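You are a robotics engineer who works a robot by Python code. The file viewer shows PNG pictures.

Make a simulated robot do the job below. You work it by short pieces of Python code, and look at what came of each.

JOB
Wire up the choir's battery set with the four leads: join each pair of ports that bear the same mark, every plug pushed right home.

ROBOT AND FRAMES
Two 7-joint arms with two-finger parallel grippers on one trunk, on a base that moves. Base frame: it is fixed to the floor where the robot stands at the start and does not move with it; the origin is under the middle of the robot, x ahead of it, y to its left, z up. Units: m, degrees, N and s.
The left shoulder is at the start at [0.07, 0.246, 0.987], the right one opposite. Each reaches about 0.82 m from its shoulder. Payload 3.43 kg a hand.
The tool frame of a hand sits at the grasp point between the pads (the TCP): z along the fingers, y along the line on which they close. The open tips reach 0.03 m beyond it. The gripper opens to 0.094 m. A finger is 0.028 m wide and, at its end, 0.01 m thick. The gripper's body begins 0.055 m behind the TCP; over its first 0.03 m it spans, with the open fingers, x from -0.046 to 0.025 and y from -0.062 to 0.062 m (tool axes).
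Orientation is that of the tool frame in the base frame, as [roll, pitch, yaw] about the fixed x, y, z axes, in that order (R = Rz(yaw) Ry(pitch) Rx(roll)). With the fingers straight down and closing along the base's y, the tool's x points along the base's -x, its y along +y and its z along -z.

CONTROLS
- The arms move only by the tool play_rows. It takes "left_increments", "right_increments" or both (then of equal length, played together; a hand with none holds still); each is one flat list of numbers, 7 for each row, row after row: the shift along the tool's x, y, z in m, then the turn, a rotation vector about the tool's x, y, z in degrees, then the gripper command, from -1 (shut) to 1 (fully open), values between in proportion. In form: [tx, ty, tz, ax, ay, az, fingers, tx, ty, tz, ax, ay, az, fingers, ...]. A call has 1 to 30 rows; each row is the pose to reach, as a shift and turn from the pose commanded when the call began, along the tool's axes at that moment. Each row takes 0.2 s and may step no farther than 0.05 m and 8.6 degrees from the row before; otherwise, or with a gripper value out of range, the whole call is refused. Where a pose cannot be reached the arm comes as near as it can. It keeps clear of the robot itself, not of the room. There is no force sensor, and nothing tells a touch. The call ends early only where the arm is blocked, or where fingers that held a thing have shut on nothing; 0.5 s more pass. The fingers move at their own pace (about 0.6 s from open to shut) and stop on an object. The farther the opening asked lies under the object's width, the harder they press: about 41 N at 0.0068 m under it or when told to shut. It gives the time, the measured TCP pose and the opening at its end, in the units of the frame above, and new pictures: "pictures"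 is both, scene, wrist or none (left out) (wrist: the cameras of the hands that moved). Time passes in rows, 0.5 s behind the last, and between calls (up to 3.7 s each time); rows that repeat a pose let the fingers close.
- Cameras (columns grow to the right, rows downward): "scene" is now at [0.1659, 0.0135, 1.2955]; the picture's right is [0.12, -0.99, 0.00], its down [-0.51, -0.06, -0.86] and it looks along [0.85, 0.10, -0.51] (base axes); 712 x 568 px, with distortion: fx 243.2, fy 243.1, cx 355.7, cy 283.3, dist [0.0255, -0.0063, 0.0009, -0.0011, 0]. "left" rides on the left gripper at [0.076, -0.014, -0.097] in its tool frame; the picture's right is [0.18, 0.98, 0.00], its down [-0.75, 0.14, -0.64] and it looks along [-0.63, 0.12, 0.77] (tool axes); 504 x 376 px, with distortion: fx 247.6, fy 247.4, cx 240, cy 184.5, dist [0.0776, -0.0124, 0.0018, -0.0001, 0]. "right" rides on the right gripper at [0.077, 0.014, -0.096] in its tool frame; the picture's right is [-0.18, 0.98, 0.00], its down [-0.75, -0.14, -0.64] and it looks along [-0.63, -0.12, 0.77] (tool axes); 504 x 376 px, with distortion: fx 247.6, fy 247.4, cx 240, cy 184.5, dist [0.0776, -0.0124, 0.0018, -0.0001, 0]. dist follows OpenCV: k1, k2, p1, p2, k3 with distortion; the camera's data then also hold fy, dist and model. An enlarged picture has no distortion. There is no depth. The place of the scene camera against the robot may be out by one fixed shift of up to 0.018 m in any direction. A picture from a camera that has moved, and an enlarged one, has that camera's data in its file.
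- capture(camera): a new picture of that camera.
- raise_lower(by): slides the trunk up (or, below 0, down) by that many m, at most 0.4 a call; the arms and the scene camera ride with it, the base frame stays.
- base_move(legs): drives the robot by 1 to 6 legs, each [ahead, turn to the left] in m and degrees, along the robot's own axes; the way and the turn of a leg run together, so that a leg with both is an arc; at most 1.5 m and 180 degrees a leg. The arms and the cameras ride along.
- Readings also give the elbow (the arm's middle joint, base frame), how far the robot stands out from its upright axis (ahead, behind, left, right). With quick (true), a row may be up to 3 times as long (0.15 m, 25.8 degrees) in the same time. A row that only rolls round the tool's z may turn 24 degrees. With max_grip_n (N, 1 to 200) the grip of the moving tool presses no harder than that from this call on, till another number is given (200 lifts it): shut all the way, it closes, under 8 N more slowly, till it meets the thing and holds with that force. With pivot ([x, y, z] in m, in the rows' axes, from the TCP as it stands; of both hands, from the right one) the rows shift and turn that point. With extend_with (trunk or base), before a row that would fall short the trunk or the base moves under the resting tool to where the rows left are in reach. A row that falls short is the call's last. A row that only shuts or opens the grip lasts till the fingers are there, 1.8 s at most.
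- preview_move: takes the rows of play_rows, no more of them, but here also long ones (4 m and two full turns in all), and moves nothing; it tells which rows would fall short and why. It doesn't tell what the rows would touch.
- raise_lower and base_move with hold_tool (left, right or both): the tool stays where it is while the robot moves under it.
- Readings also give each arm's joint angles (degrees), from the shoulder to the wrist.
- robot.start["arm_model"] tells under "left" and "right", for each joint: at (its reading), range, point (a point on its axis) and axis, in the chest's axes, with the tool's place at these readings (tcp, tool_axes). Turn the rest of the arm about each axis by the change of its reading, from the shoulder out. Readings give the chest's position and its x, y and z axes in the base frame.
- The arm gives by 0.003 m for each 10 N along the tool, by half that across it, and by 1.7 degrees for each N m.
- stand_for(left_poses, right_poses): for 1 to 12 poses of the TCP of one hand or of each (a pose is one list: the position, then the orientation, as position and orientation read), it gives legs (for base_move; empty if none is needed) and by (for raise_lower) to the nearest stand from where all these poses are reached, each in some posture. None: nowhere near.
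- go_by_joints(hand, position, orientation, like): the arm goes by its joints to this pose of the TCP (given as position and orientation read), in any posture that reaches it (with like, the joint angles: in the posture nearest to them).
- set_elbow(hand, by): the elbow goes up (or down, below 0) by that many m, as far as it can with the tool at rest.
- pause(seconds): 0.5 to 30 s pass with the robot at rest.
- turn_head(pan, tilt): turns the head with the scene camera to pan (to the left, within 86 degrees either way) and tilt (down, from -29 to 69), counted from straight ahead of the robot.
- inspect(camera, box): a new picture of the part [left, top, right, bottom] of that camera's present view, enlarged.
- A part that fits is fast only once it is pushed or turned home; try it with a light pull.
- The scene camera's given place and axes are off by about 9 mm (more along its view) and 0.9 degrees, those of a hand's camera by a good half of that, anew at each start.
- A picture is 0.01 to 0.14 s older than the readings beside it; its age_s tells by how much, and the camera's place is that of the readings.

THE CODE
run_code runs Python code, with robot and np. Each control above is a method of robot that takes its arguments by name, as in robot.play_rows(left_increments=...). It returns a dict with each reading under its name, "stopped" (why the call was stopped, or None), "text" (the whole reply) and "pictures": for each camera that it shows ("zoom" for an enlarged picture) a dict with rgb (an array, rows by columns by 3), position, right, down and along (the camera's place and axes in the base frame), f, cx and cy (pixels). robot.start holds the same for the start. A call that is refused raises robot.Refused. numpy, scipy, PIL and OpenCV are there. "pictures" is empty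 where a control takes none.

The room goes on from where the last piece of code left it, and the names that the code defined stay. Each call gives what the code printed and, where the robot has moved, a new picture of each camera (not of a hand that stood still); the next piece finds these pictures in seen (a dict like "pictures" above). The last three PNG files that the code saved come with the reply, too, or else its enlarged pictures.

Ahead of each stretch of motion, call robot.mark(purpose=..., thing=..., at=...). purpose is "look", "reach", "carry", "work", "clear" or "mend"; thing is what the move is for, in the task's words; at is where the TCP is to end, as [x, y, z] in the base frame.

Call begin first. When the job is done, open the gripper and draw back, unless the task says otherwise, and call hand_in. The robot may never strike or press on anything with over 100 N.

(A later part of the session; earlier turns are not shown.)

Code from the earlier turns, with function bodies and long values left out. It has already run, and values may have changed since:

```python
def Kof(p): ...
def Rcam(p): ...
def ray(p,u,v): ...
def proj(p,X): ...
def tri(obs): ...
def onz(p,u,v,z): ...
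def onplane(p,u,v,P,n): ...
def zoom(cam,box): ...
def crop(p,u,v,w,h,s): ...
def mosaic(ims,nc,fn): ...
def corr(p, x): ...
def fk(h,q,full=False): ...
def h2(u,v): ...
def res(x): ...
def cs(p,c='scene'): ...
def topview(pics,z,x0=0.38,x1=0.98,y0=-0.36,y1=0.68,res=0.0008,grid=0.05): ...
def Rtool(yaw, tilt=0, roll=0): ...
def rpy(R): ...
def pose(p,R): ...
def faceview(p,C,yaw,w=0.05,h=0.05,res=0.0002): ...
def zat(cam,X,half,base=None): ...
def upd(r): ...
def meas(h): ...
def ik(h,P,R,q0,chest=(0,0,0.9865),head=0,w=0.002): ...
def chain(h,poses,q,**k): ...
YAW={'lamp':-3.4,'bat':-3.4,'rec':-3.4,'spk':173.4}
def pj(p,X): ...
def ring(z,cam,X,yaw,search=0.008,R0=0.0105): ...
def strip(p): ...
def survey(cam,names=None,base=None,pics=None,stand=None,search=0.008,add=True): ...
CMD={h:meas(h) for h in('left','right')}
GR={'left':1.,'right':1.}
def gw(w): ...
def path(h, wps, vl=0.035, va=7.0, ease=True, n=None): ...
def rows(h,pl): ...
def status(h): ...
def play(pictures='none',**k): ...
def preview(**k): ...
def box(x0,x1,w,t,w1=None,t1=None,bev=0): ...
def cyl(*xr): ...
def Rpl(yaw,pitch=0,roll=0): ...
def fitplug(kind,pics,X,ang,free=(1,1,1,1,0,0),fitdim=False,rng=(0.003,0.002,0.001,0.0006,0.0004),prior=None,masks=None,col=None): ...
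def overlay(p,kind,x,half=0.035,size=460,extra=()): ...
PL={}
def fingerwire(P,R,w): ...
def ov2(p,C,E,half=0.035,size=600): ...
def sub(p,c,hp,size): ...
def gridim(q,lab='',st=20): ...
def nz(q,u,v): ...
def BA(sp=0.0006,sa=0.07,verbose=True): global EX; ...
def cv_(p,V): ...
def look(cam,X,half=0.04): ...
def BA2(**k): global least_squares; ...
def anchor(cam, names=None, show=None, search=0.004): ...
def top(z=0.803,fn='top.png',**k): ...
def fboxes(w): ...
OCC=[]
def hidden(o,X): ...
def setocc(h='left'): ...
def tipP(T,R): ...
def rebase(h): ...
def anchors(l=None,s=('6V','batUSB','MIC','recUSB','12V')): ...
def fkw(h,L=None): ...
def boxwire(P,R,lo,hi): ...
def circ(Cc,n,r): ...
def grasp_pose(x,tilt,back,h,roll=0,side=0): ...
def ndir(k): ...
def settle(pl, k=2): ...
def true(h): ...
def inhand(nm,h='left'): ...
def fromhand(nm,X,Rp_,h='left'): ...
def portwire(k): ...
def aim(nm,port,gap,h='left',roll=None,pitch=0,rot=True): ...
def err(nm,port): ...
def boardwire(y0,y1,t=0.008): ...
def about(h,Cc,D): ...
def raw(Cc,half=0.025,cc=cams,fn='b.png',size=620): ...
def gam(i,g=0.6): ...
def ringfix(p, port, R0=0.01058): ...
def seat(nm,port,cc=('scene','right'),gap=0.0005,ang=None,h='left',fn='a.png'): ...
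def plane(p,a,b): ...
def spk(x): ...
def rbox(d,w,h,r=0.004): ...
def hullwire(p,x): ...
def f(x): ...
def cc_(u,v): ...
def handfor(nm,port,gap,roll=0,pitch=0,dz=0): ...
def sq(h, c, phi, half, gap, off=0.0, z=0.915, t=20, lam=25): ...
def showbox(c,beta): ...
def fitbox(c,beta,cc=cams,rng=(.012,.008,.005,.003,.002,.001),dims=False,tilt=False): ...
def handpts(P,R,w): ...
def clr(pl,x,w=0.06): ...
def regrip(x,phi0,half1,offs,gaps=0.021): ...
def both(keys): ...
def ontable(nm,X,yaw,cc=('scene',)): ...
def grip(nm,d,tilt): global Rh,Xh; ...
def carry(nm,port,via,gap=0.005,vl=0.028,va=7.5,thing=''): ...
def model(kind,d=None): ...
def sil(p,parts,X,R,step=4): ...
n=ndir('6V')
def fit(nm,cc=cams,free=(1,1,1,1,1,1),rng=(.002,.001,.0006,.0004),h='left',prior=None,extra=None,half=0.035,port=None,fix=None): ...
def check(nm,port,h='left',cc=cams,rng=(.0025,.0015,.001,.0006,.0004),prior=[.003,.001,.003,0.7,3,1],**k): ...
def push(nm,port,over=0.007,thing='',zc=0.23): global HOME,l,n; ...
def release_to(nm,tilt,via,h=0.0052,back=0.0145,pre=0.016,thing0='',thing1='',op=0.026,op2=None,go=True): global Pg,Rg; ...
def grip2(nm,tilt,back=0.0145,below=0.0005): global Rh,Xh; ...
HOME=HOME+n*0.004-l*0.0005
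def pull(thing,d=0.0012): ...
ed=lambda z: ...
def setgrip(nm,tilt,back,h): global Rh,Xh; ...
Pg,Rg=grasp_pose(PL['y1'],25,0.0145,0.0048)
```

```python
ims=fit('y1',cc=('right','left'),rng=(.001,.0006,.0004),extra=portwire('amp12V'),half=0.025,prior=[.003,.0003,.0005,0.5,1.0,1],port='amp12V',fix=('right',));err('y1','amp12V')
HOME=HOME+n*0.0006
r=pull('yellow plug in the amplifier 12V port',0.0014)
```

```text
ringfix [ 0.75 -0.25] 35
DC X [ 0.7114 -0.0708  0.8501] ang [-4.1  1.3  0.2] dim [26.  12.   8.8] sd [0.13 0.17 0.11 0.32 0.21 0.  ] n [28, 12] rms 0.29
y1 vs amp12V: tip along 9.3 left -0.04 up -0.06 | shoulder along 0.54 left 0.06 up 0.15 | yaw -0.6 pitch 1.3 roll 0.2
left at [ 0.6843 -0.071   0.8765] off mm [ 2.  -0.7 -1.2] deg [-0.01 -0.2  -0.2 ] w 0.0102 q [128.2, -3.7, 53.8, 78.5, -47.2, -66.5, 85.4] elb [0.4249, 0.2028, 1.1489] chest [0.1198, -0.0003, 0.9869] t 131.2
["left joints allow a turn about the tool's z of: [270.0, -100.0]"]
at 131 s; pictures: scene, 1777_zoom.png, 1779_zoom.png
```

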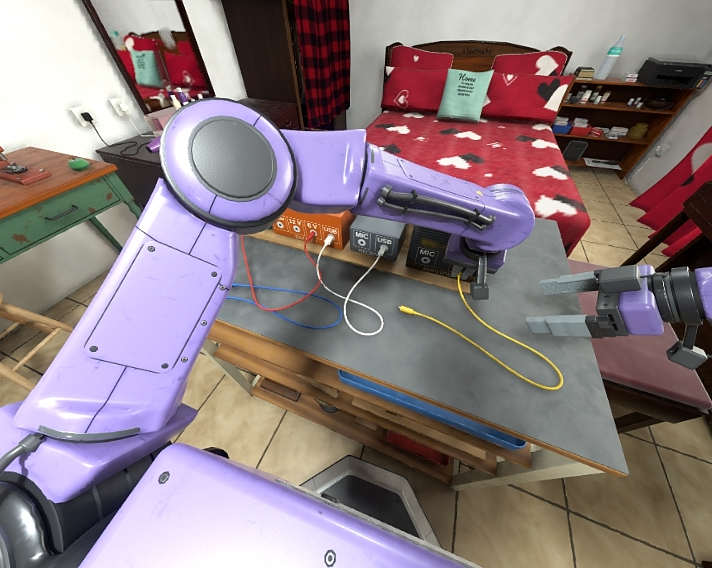

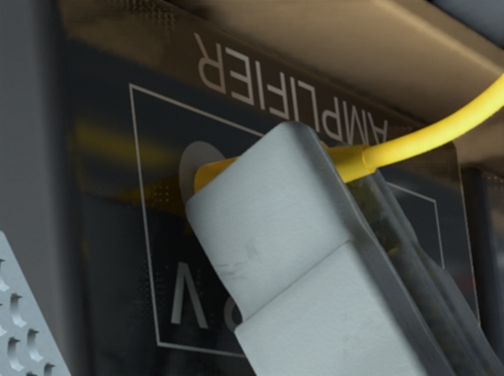

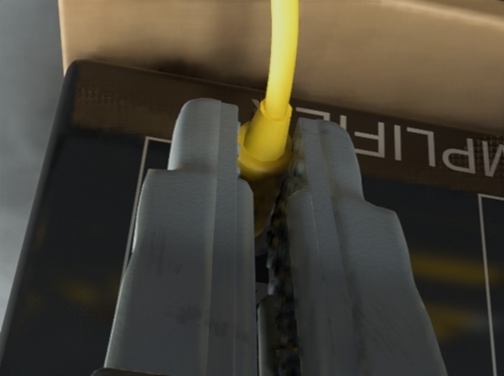

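```python
check('y1','amp12V',rng=(.0015,.001,.0006,.0004),fix=('right',),prior=[.003,.0007,.003,0.5,1.0,1])
top(y0=-0.36,y1=0.56)
```

```text
anchor left {'ampMIC': 68} [-1.1  1.5 -0.2] [0.02 0.02 0.05] cost 3.8
anchor right {'solar': 36, 'recUSB': 44, 'MIC': 48} [-0.4  0.2  0.4] [ 0.05 -0.01  0.06] cost 1.1
anchor scene {'solar': 72, '12V': 72, '6V': 51, 'batUSB': 45, 'recUSB': 52, 'MIC': 72, 'ampMIC': 72} [ 0.4  0.2 -0.2] [-0.02 -0.01  0.02] cost 1.0
true [ 0.6839 -0.0688  0.8764] tip [ 0.6964 -0.0696  0.8491] off [ 1.6  1.5 -1.3]
y1 vs amp12V: tip along 9.1 left 0.11 up 0.73 | shoulder along 0.30 left 0.15 up 0.69 | yaw -0.3 pitch -0.2 roll 0.0
ringfix [ 0.44 -0.23] 35
DC X [ 0.7114 -0.0707  0.8501] ang [-3.7  1.   0. ] dim [26.  12.   8.8] sd [0.13 0.19 0.12 0.35 0.24 0.  ] n [10, 14, 27] rms 0.4
y1 vs amp12V: tip along 9.3 left 0.12 up -0.02 | shoulder along 0.54 left 0.15 up 0.13 | yaw -0.2 pitch 1.0 roll 0.0
in hand [-14.2  -0.1  35.4] axis [-0.9015  0.0026  0.4327] tip centre behind shoulder 15.1 tip h 48.6
at 131 s; pictures: a.png, top.png
```

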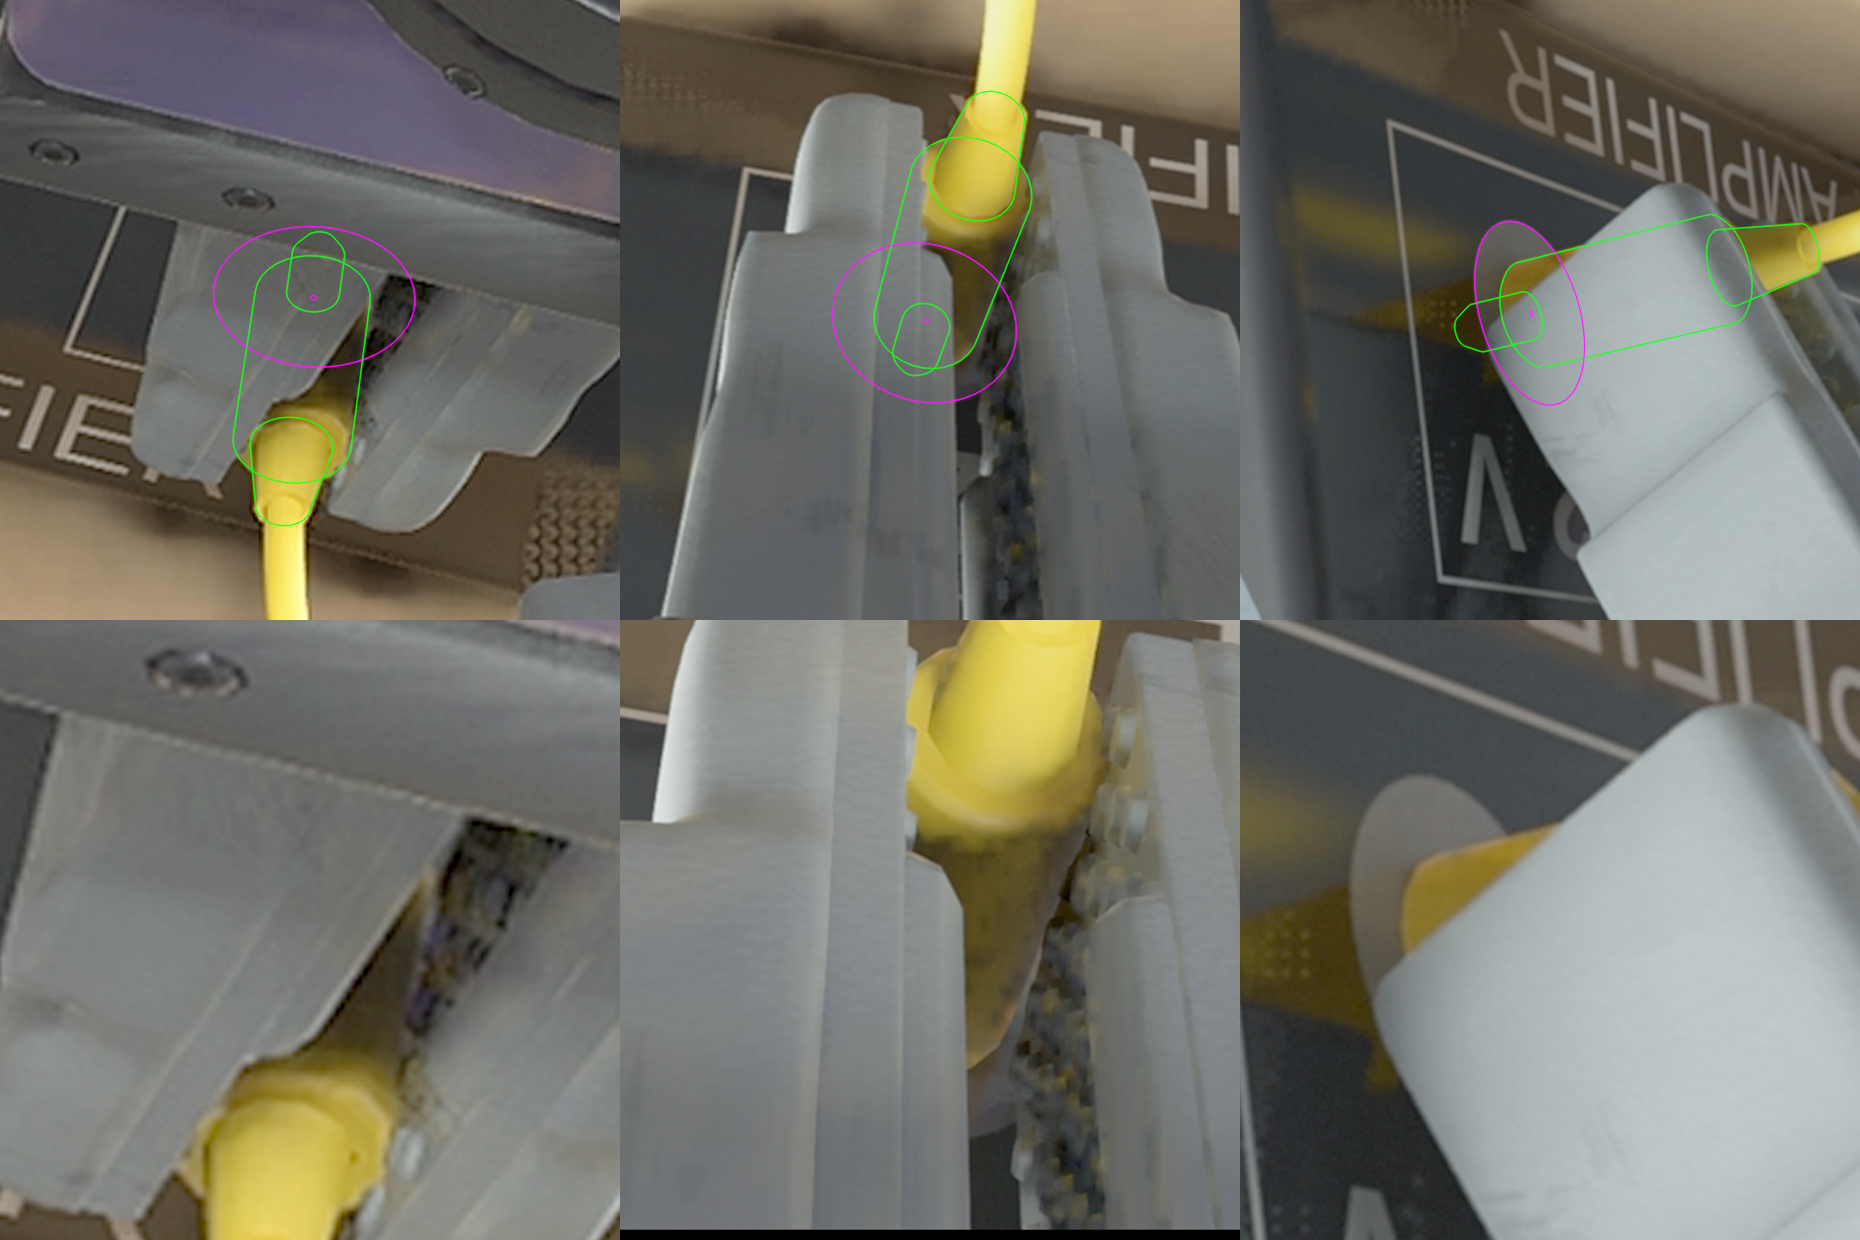

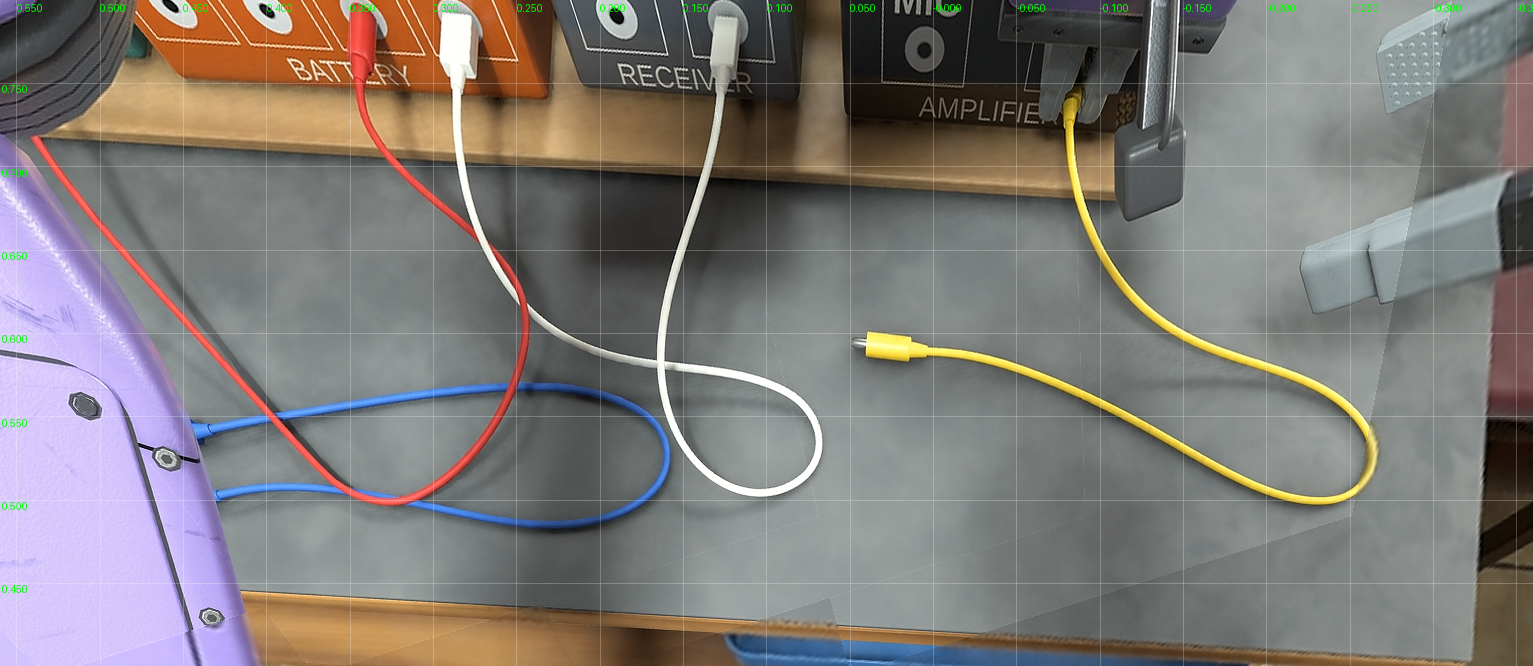

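```python
OCC[:]=[]
ims=ontable('y2',[0.590,0.039],85);mosaic(ims,1,'a.png')
def release_grab(nm,tilt,via,h=0.0048,back=0.0145,thing0='',thing1='',op=0.026,op2=0.026,go=True,vl=0.03):
    global Pg,Rg
    Pg,Rg=grasp_pose(PL[nm],tilt,back,h);P0,R0=CMD['left'];_g=GR['left'];GR['left']=gw(op)
    pl2=path('left',[(P0+[-0.012,0,0.025],R0)]+[(np.array(p),Rtool(y,tilt),gw(op2)) for p,y in via]+[(Pg+[0,0,0.04],Rg),(Pg+[0,0,0.018],Rg)],vl=vl,va=7.5)
    GR['left']=_g
    pl2+=[(Pg+[0,0,z],Rg,gw(op2)) for z in(0.009,0.003,0.0005,0)]+[(Pg,Rg,-1)]
    t=robot.preview_move(left_increments=rows('left',pl2))['text'];print(len(pl2),t)
    if go and t.startswith('every row'):
        robot.mark(purpose='clear',thing=thing0,at=P0.tolist())
        play(left=[(P0,R0,gw(op))])
        robot.mark(purpose='reach',thing=thing1,at=Pg.tolist())
        play(left=pl2);return setgrip(nm,tilt,back,h)
if abs(PL['y2'][0]-0.59)<0.005 and abs(PL['y2'][1]-0.039)<0.004 and abs(PL['y2'][3]-85)<5:
    ok=release_grab('y2',22,[([0.63,-0.03,0.905],25)],thing0='yellow plug in the amplifier 12V port',thing1='second plug of the yellow lead')
    print(ok)
    if ok: r=carry('y2','12V',[(np.array([0.595,0.07,0.895]),80),(np.array([0.62,0.26,0.905]),50),(np.array([0.655,0.35,0.895]),12)],gap=0.006,vl=0.03,thing='second yellow plug to the battery 12V port')
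```

```text
DC X [0.5911 0.0402 0.8065] ang [83.  0.  0.] dim [26.  12.   8.8] sd [0.06 0.05 0.   0.17 0.   0.  ] n [132] rms 0.56
20 every row is in reach
left at [ 0.6831 -0.0683  0.8777] off mm [0.8 2.  0. ] deg [-0.01 -0.2  -0.2 ] w 0.0262 q [128.3, -3.6, 53.8, 78.7, -47.2, -66.5, 85.4] elb [0.4259, 0.202, 1.1536] chest [0.1186, -0.0007, 0.9879] t 131.7
["left joints allow a turn about the tool's z of: [270.0, -100.0]"]
left at [0.5885 0.0143 0.8334] off mm [ 0.6 -0.3  0.3] deg [ 0.  0. -0.] w 0.0105 q [140.6, -15.2, 37.3, 87.0, -9.8, -82.6, 163.0] elb [0.3817, 0.1509, 1.1816] chest [0.1184, -0.0004, 0.9855] t 136.2
["left joints allow a turn about the tool's z of: [360.0, 0.0]"]
True
21
every row is in reach
left at [0.6992 0.3642 0.8764] off mm [ 2.8  0.2 -0.1] deg [0.19 0.09 0.27] w 0.0104 q [142.3, 57.1, 33.7, 97.1, -55.7, -69.0, 43.8] elb [0.3145, 0.4781, 1.1036] chest [0.1184, 0.0, 0.9853] t 140.7
["left joints allow a turn about the tool's z of: [220.0, -210.0]"]
at 141 s; pictures: scene, left, a.png
```

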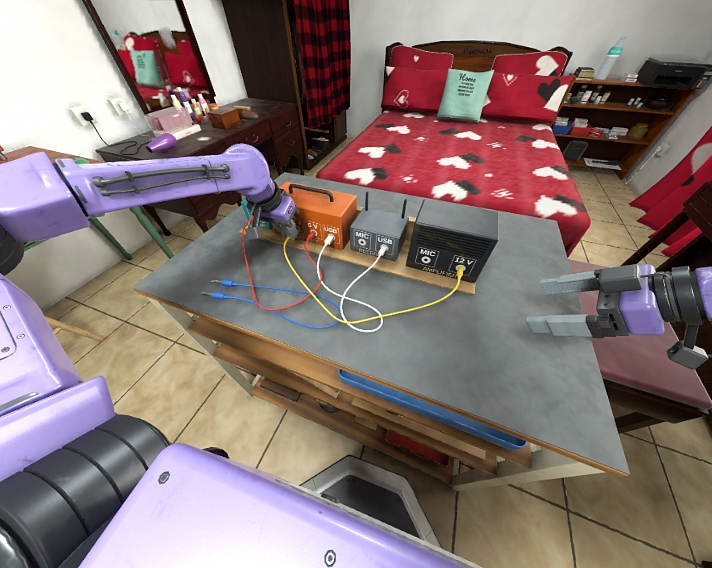

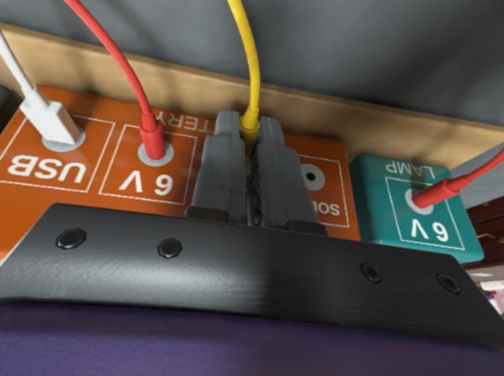

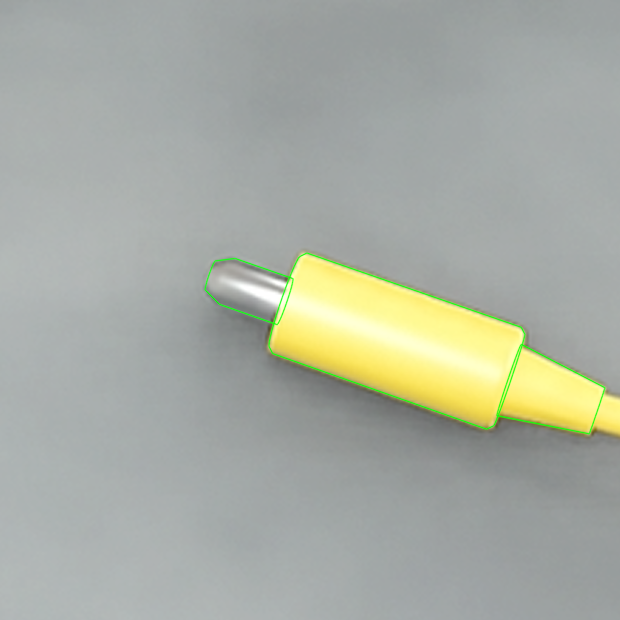

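```python
check('y2','12V',rng=(.002,.0015,.001,.0006,.0004),fix=(),prior=[.003,.0007,.003,0.4,0.7,1])
_=seat('y1','amp12V',fn='b.png')
```

```text
anchor left {'lamp6V': 46, 'solar': 46, '6V': 50, 'batUSB': 40} [-2.4  0.8  0. ] [0.01 0.04 0.03] cost 7.8
anchor right {'recUSB': 43, 'MIC': 49, 'ampMIC': 72, 'amp12V': 42} [-0.6  0.7 -0.1] [ 0.03  0.01 -0.01] cost 2.2
anchor scene {'6V': 50, 'batUSB': 45, 'recUSB': 52, 'MIC': 72, 'ampMIC': 72, 'amp12V': 58} [ 0.3  0.1 -0.1] [ 0.   -0.01 -0.  ] cost 0.4
true [0.6967 0.3634 0.8768] tip [0.7078 0.3629 0.8489] off [ 0.3 -0.6  0.3]
y2 vs 12V: tip along -5.8 left -0.38 up 0.13 | shoulder along -14.62 left -0.41 up 0.16 | yaw 0.2 pitch 0.2 roll 0.1
DC X [0.722  0.362  0.8497] ang [-3.   0.3  0.1] dim [26.  12.   8.8] sd [0.16 0.19 0.1  0.34 0.2  0.  ] n [13, 14, 29] rms 0.45
y2 vs 12V: tip along -6.0 left -0.43 up -0.23 | shoulder along -14.85 left -0.49 up -0.18 | yaw 0.4 pitch 0.3 roll 0.1
in hand [-13.6  -0.1  34.6] axis [-0.9268  0.0026  0.3756] tip centre behind shoulder 14.3 tip h 48.4
ringfix [ 0.14 -0.19] 72
ringfix [ 0.49 -0.19] 64
DC X [ 0.7111 -0.0708  0.8502] ang [-3.6  1.   0. ] dim [26.  12.   8.8] sd [0.05 0.05 0.04 0.16 0.12 0.  ] n [90, 92] rms 0.43
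y1 vs amp12V: tip along 9.0 left 0.00 up 0.04 | shoulder along 0.24 left 0.02 up 0.19 | yaw -0.1 pitch 1.0 roll 0.0
at 141 s; pictures: a.png, b.png
```

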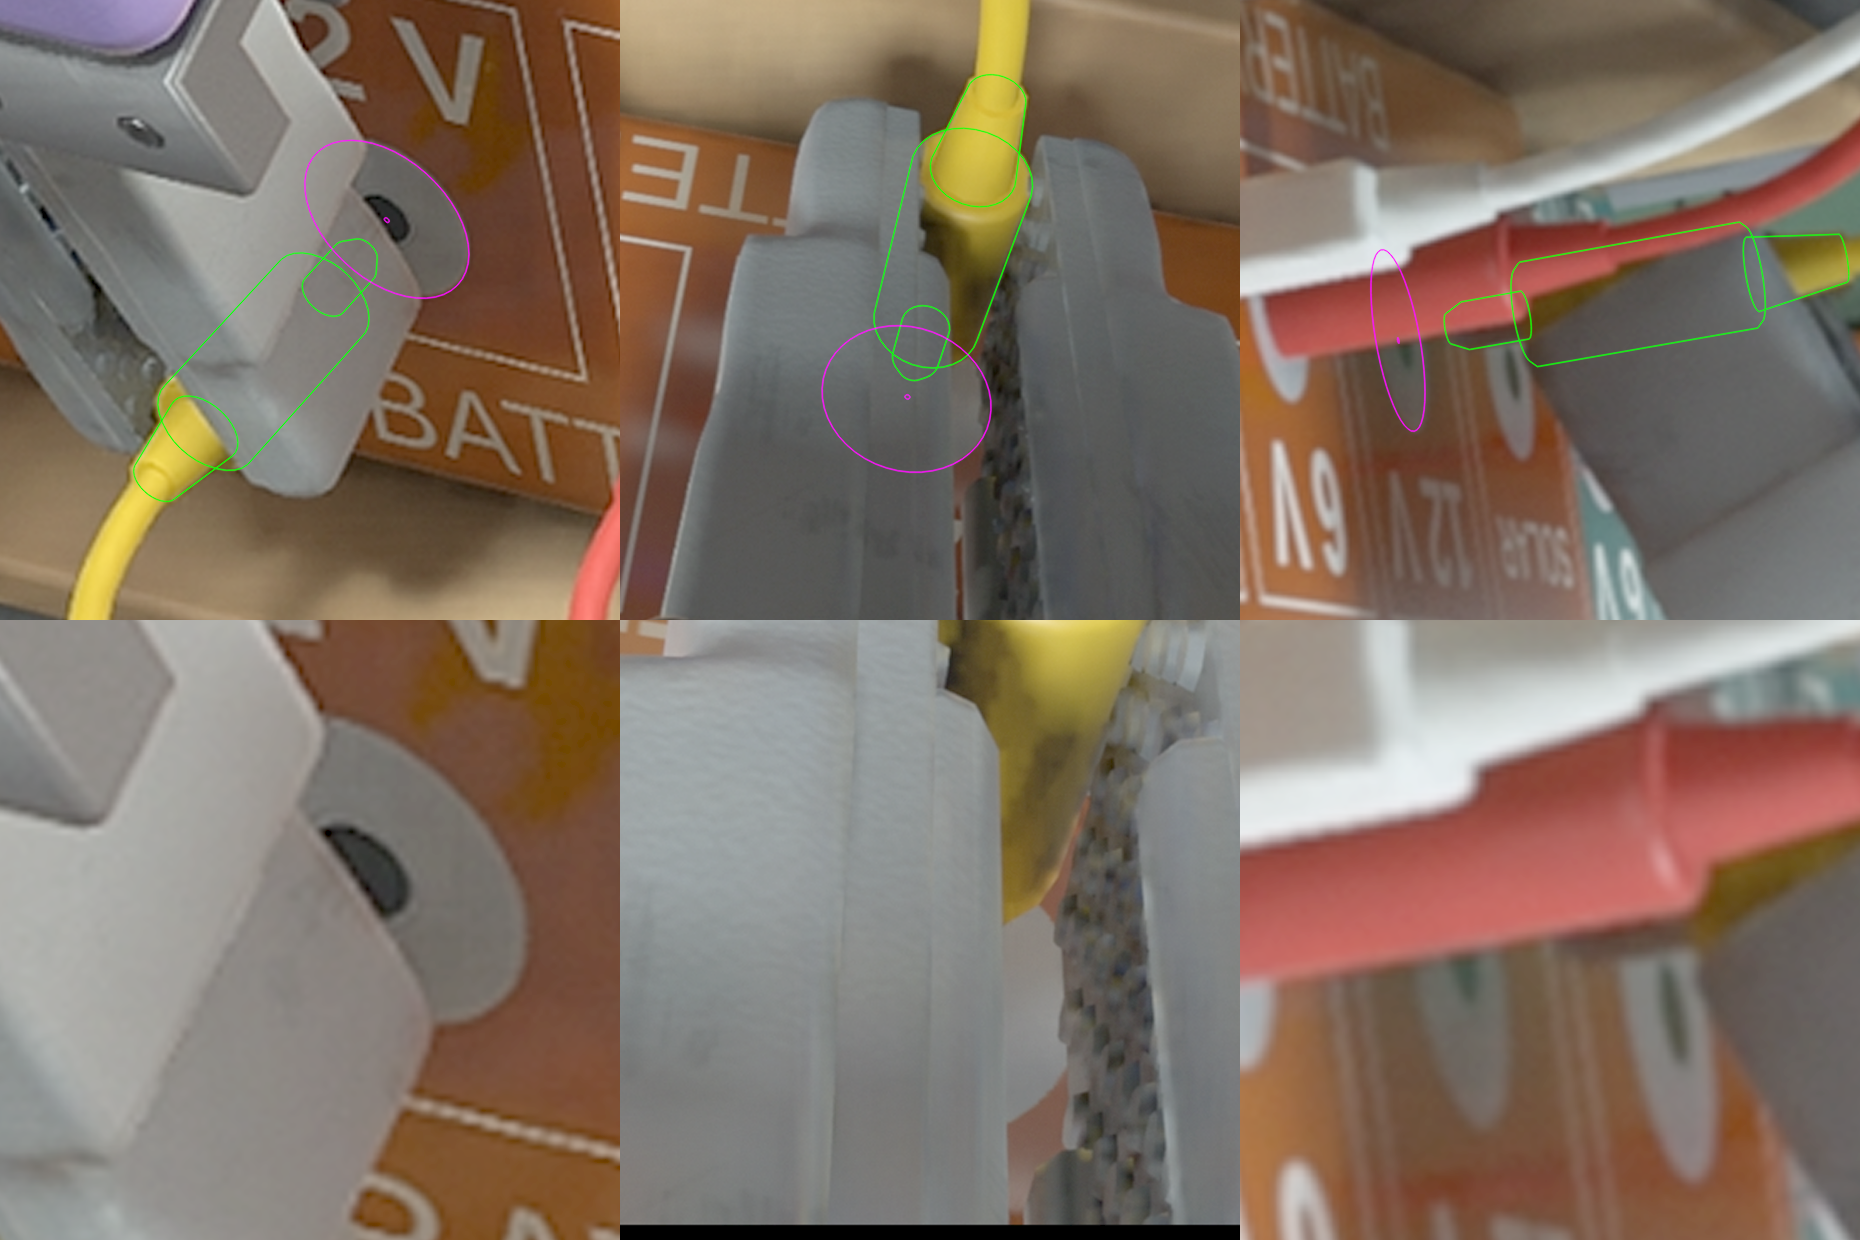

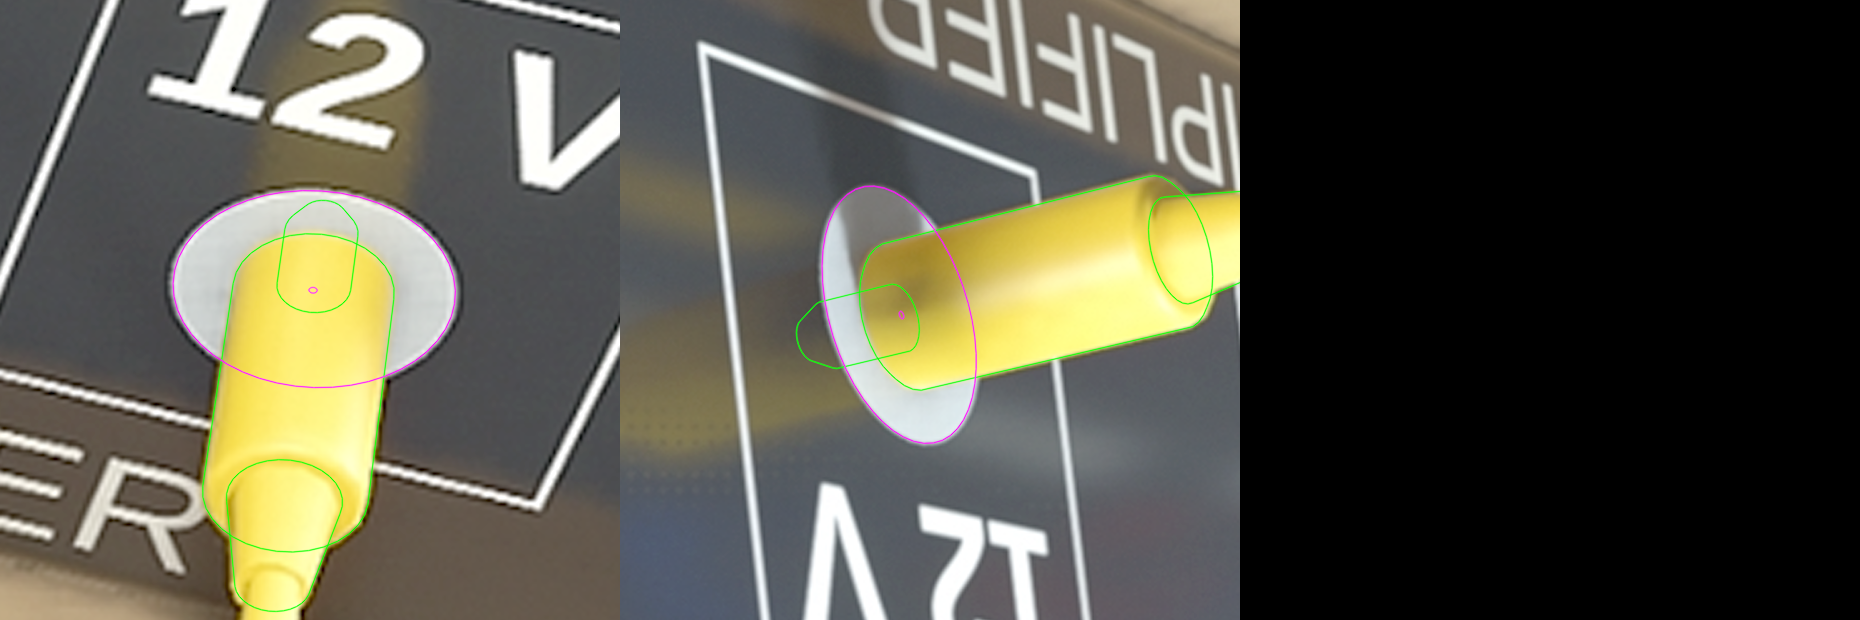

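```python
PL['y2'][3]=YAW['bat']+0.2;PL['y2'][4]=0.2
Xh,Rh=inhand('y2')
r=push('y2','12V',over=0.0072,thing='second yellow plug into the battery 12V port')
```

```text
in hand [-13.6  -0.1  34.6] axis [-0.9274 -0.0006  0.3742] tip centre behind shoulder 14.3 tip h 48.4
left at [0.7125 0.3632 0.8774] off mm [-5.9 -0.1  2.4] deg [-0.07  0.41 -0.24] w 0.0104 q [138.7, 54.2, 35.2, 92.2, -53.0, -67.9, 40.2] elb [0.3289, 0.4703, 1.1071] chest [0.1165, -0.0002, 0.9867] t 143.0
["left joints allow a turn about the tool's z of: [220.0, -200.0]"]
at 143 s; pictures: scene, left
```

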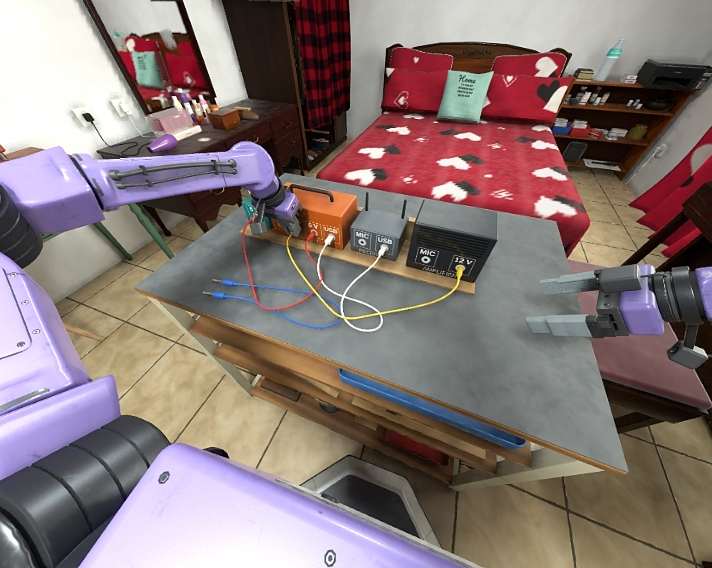

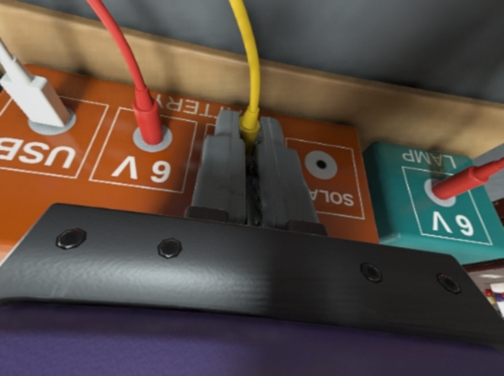

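```python
check('y2','12V',rng=(.0015,.001,.0006,.0004),fix=(),prior=[.003,.0007,.003,0.4,0.7,1])
```

```text
anchor left {'lamp6V': 47, 'solar': 72, '6V': 50, 'batUSB': 41} [-1.5  0.5  0.4] [-0.04  0.02  0.01] cost 4.7
anchor right {'recUSB': 43, 'MIC': 49, 'ampMIC': 72, 'amp12V': 43} [-0.3  0.7  0.3] [ 0.06 -0.01 -0.04] cost 2.8
anchor scene {'6V': 50, 'batUSB': 45, 'recUSB': 52, 'MIC': 72, 'ampMIC': 72, 'amp12V': 58} [ 0.2  0.1 -0.1] [ 0.   -0.01 -0.  ] cost 0.3
true [0.7118 0.3633 0.8771] tip [0.7229 0.3625 0.8492] off [-6.6 -0.   2.1]
y2 vs 12V: tip along 9.1 left -0.20 up 0.08 | shoulder along 0.28 left -0.14 up 0.10 | yaw -0.4 pitch 0.2 roll -0.2
DC X [0.7374 0.3614 0.8499] ang [-3.7  0.3 -0.2] dim [26.  12.   8.8] sd [0.17 0.19 0.33 0.34 0.57 0.  ] n [10, 16, 18] rms 0.51
y2 vs 12V: tip along 9.3 left -0.23 up -0.06 | shoulder along 0.49 left -0.18 up -0.01 | yaw -0.3 pitch 0.3 roll -0.2
in hand [-13.7  -0.1  34.7] axis [-0.9261  0.0012  0.3772] tip centre behind shoulder 14.5 tip h 48.7
at 143 s; pictures: a.png
```

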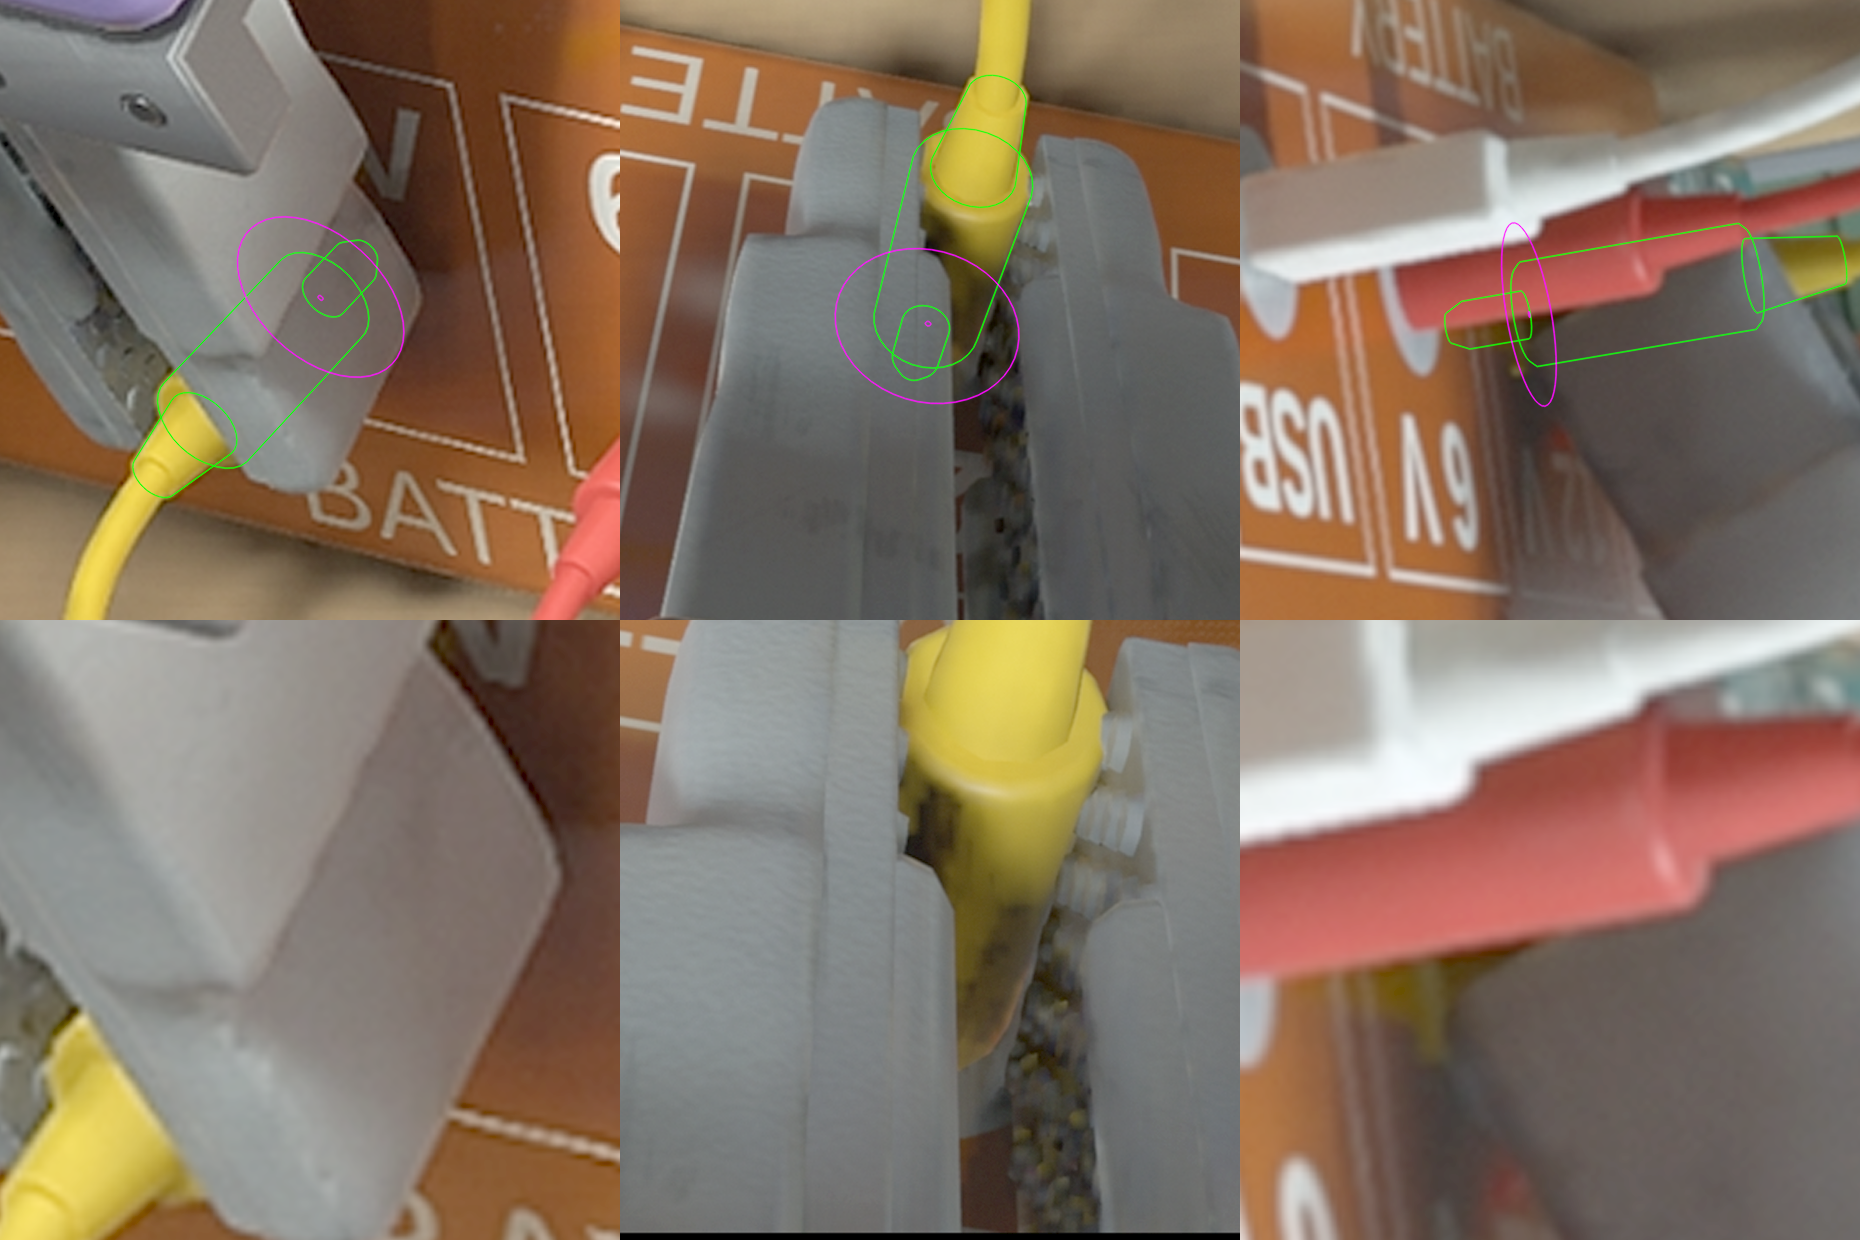

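```python
HOME=HOME+n*0.0004
r=pull('yellow plug in the battery 12V port',0.0014)
```

```text
left at [0.7121 0.3631 0.8771] off mm [ 1.9 -0.7  0.5] deg [-0.01 -0.2  -0.1 ] w 0.0104 q [140.1, 55.1, 34.5, 93.8, -54.3, -67.4, 41.0] elb [0.3224, 0.4733, 1.1086] chest [0.1183, -0.0011, 0.9856] t 143.8
["left joints allow a turn about the tool's z of: [220.0, -210.0]"]
at 144 s; pictures: scene
```

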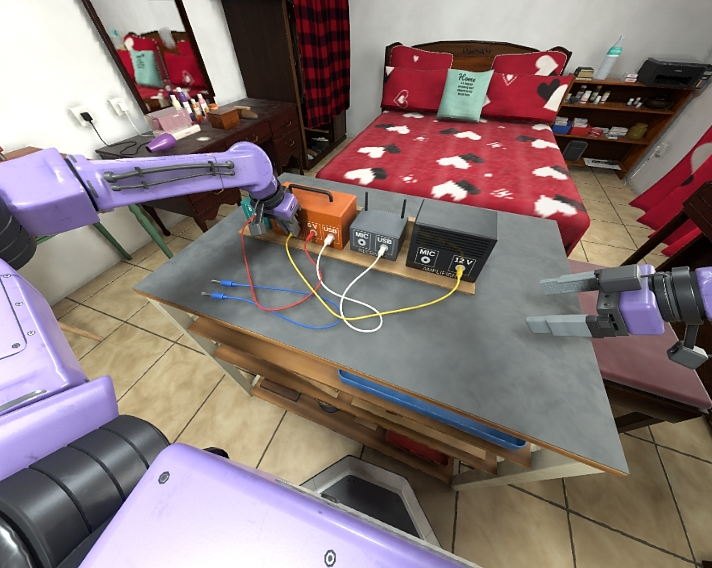

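```python
check('y2','12V',rng=(.0015,.001,.0006,.0004),fix=(),prior=[.003,.0007,.003,0.4,0.7,1])
top()
OCC[:]=[]
ims=ontable('b1',[0.535,0.467],97)+ontable('b2',[0.496,0.462],97)
Cc=np.array([0.55,0.2,0.81]);ims+=[ov2(look('scene',Cc,0.15),Cc,[],0.12,620)[0]]
mosaic(ims,3,'b.png')
```

```text
anchor left {'lamp6V': 46, 'solar': 72, '6V': 49, 'batUSB': 39} [-0.3  0.1  0.9] [-0.   -0.02 -0.04] cost 2.4
anchor right {'recUSB': 42, 'MIC': 48, 'ampMIC': 72, 'amp12V': 43} [-0.5  0.7  0.2] [0.03 0.   0.01] cost 1.4
anchor scene {'6V': 50, 'batUSB': 46, 'recUSB': 54, 'MIC': 72, 'ampMIC': 72, 'amp12V': 59} [0.1 0.1 0. ] [ 0.   -0.01  0.01] cost 0.3
true [0.7115 0.3632 0.8769] tip [0.7228 0.3624 0.8491] off [ 1.3 -0.5  0.2]
y2 vs 12V: tip along 9.0 left -0.20 up 0.18 | shoulder along 0.20 left -0.14 up 0.13 | yaw -0.4 pitch -0.4 roll -0.1
DC X [0.7371 0.3612 0.8503] ang [-3.7 -0.2 -0.1] dim [26.  12.   8.8] sd [0.18 0.2  0.32 0.35 0.56 0.  ] n [12, 17, 16] rms 0.43
y2 vs 12V: tip along 9.1 left -0.41 up 0.42 | shoulder along 0.28 left -0.36 up 0.39 | yaw -0.3 pitch -0.2 roll -0.1
in hand [-13.7  -0.3  34.3] axis [-0.9265  0.0005  0.3763] tip centre behind shoulder 14.4 tip h 48.6
J X [0.5354 0.4656 0.8075] ang [97.3  0.   0. ] dim [26. 14. 30.] sd [0.03 0.06 0.   0.1  0.   0.  ] n [139] rms 0.53
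J X [0.4962 0.4607 0.8075] ang [97.4  0.   0. ] dim [26. 14. 30.] sd [0.03 0.06 0.   0.1  0.   0.  ] n [154] rms 0.57
at 144 s; pictures: a.png, top.png, b.png
```

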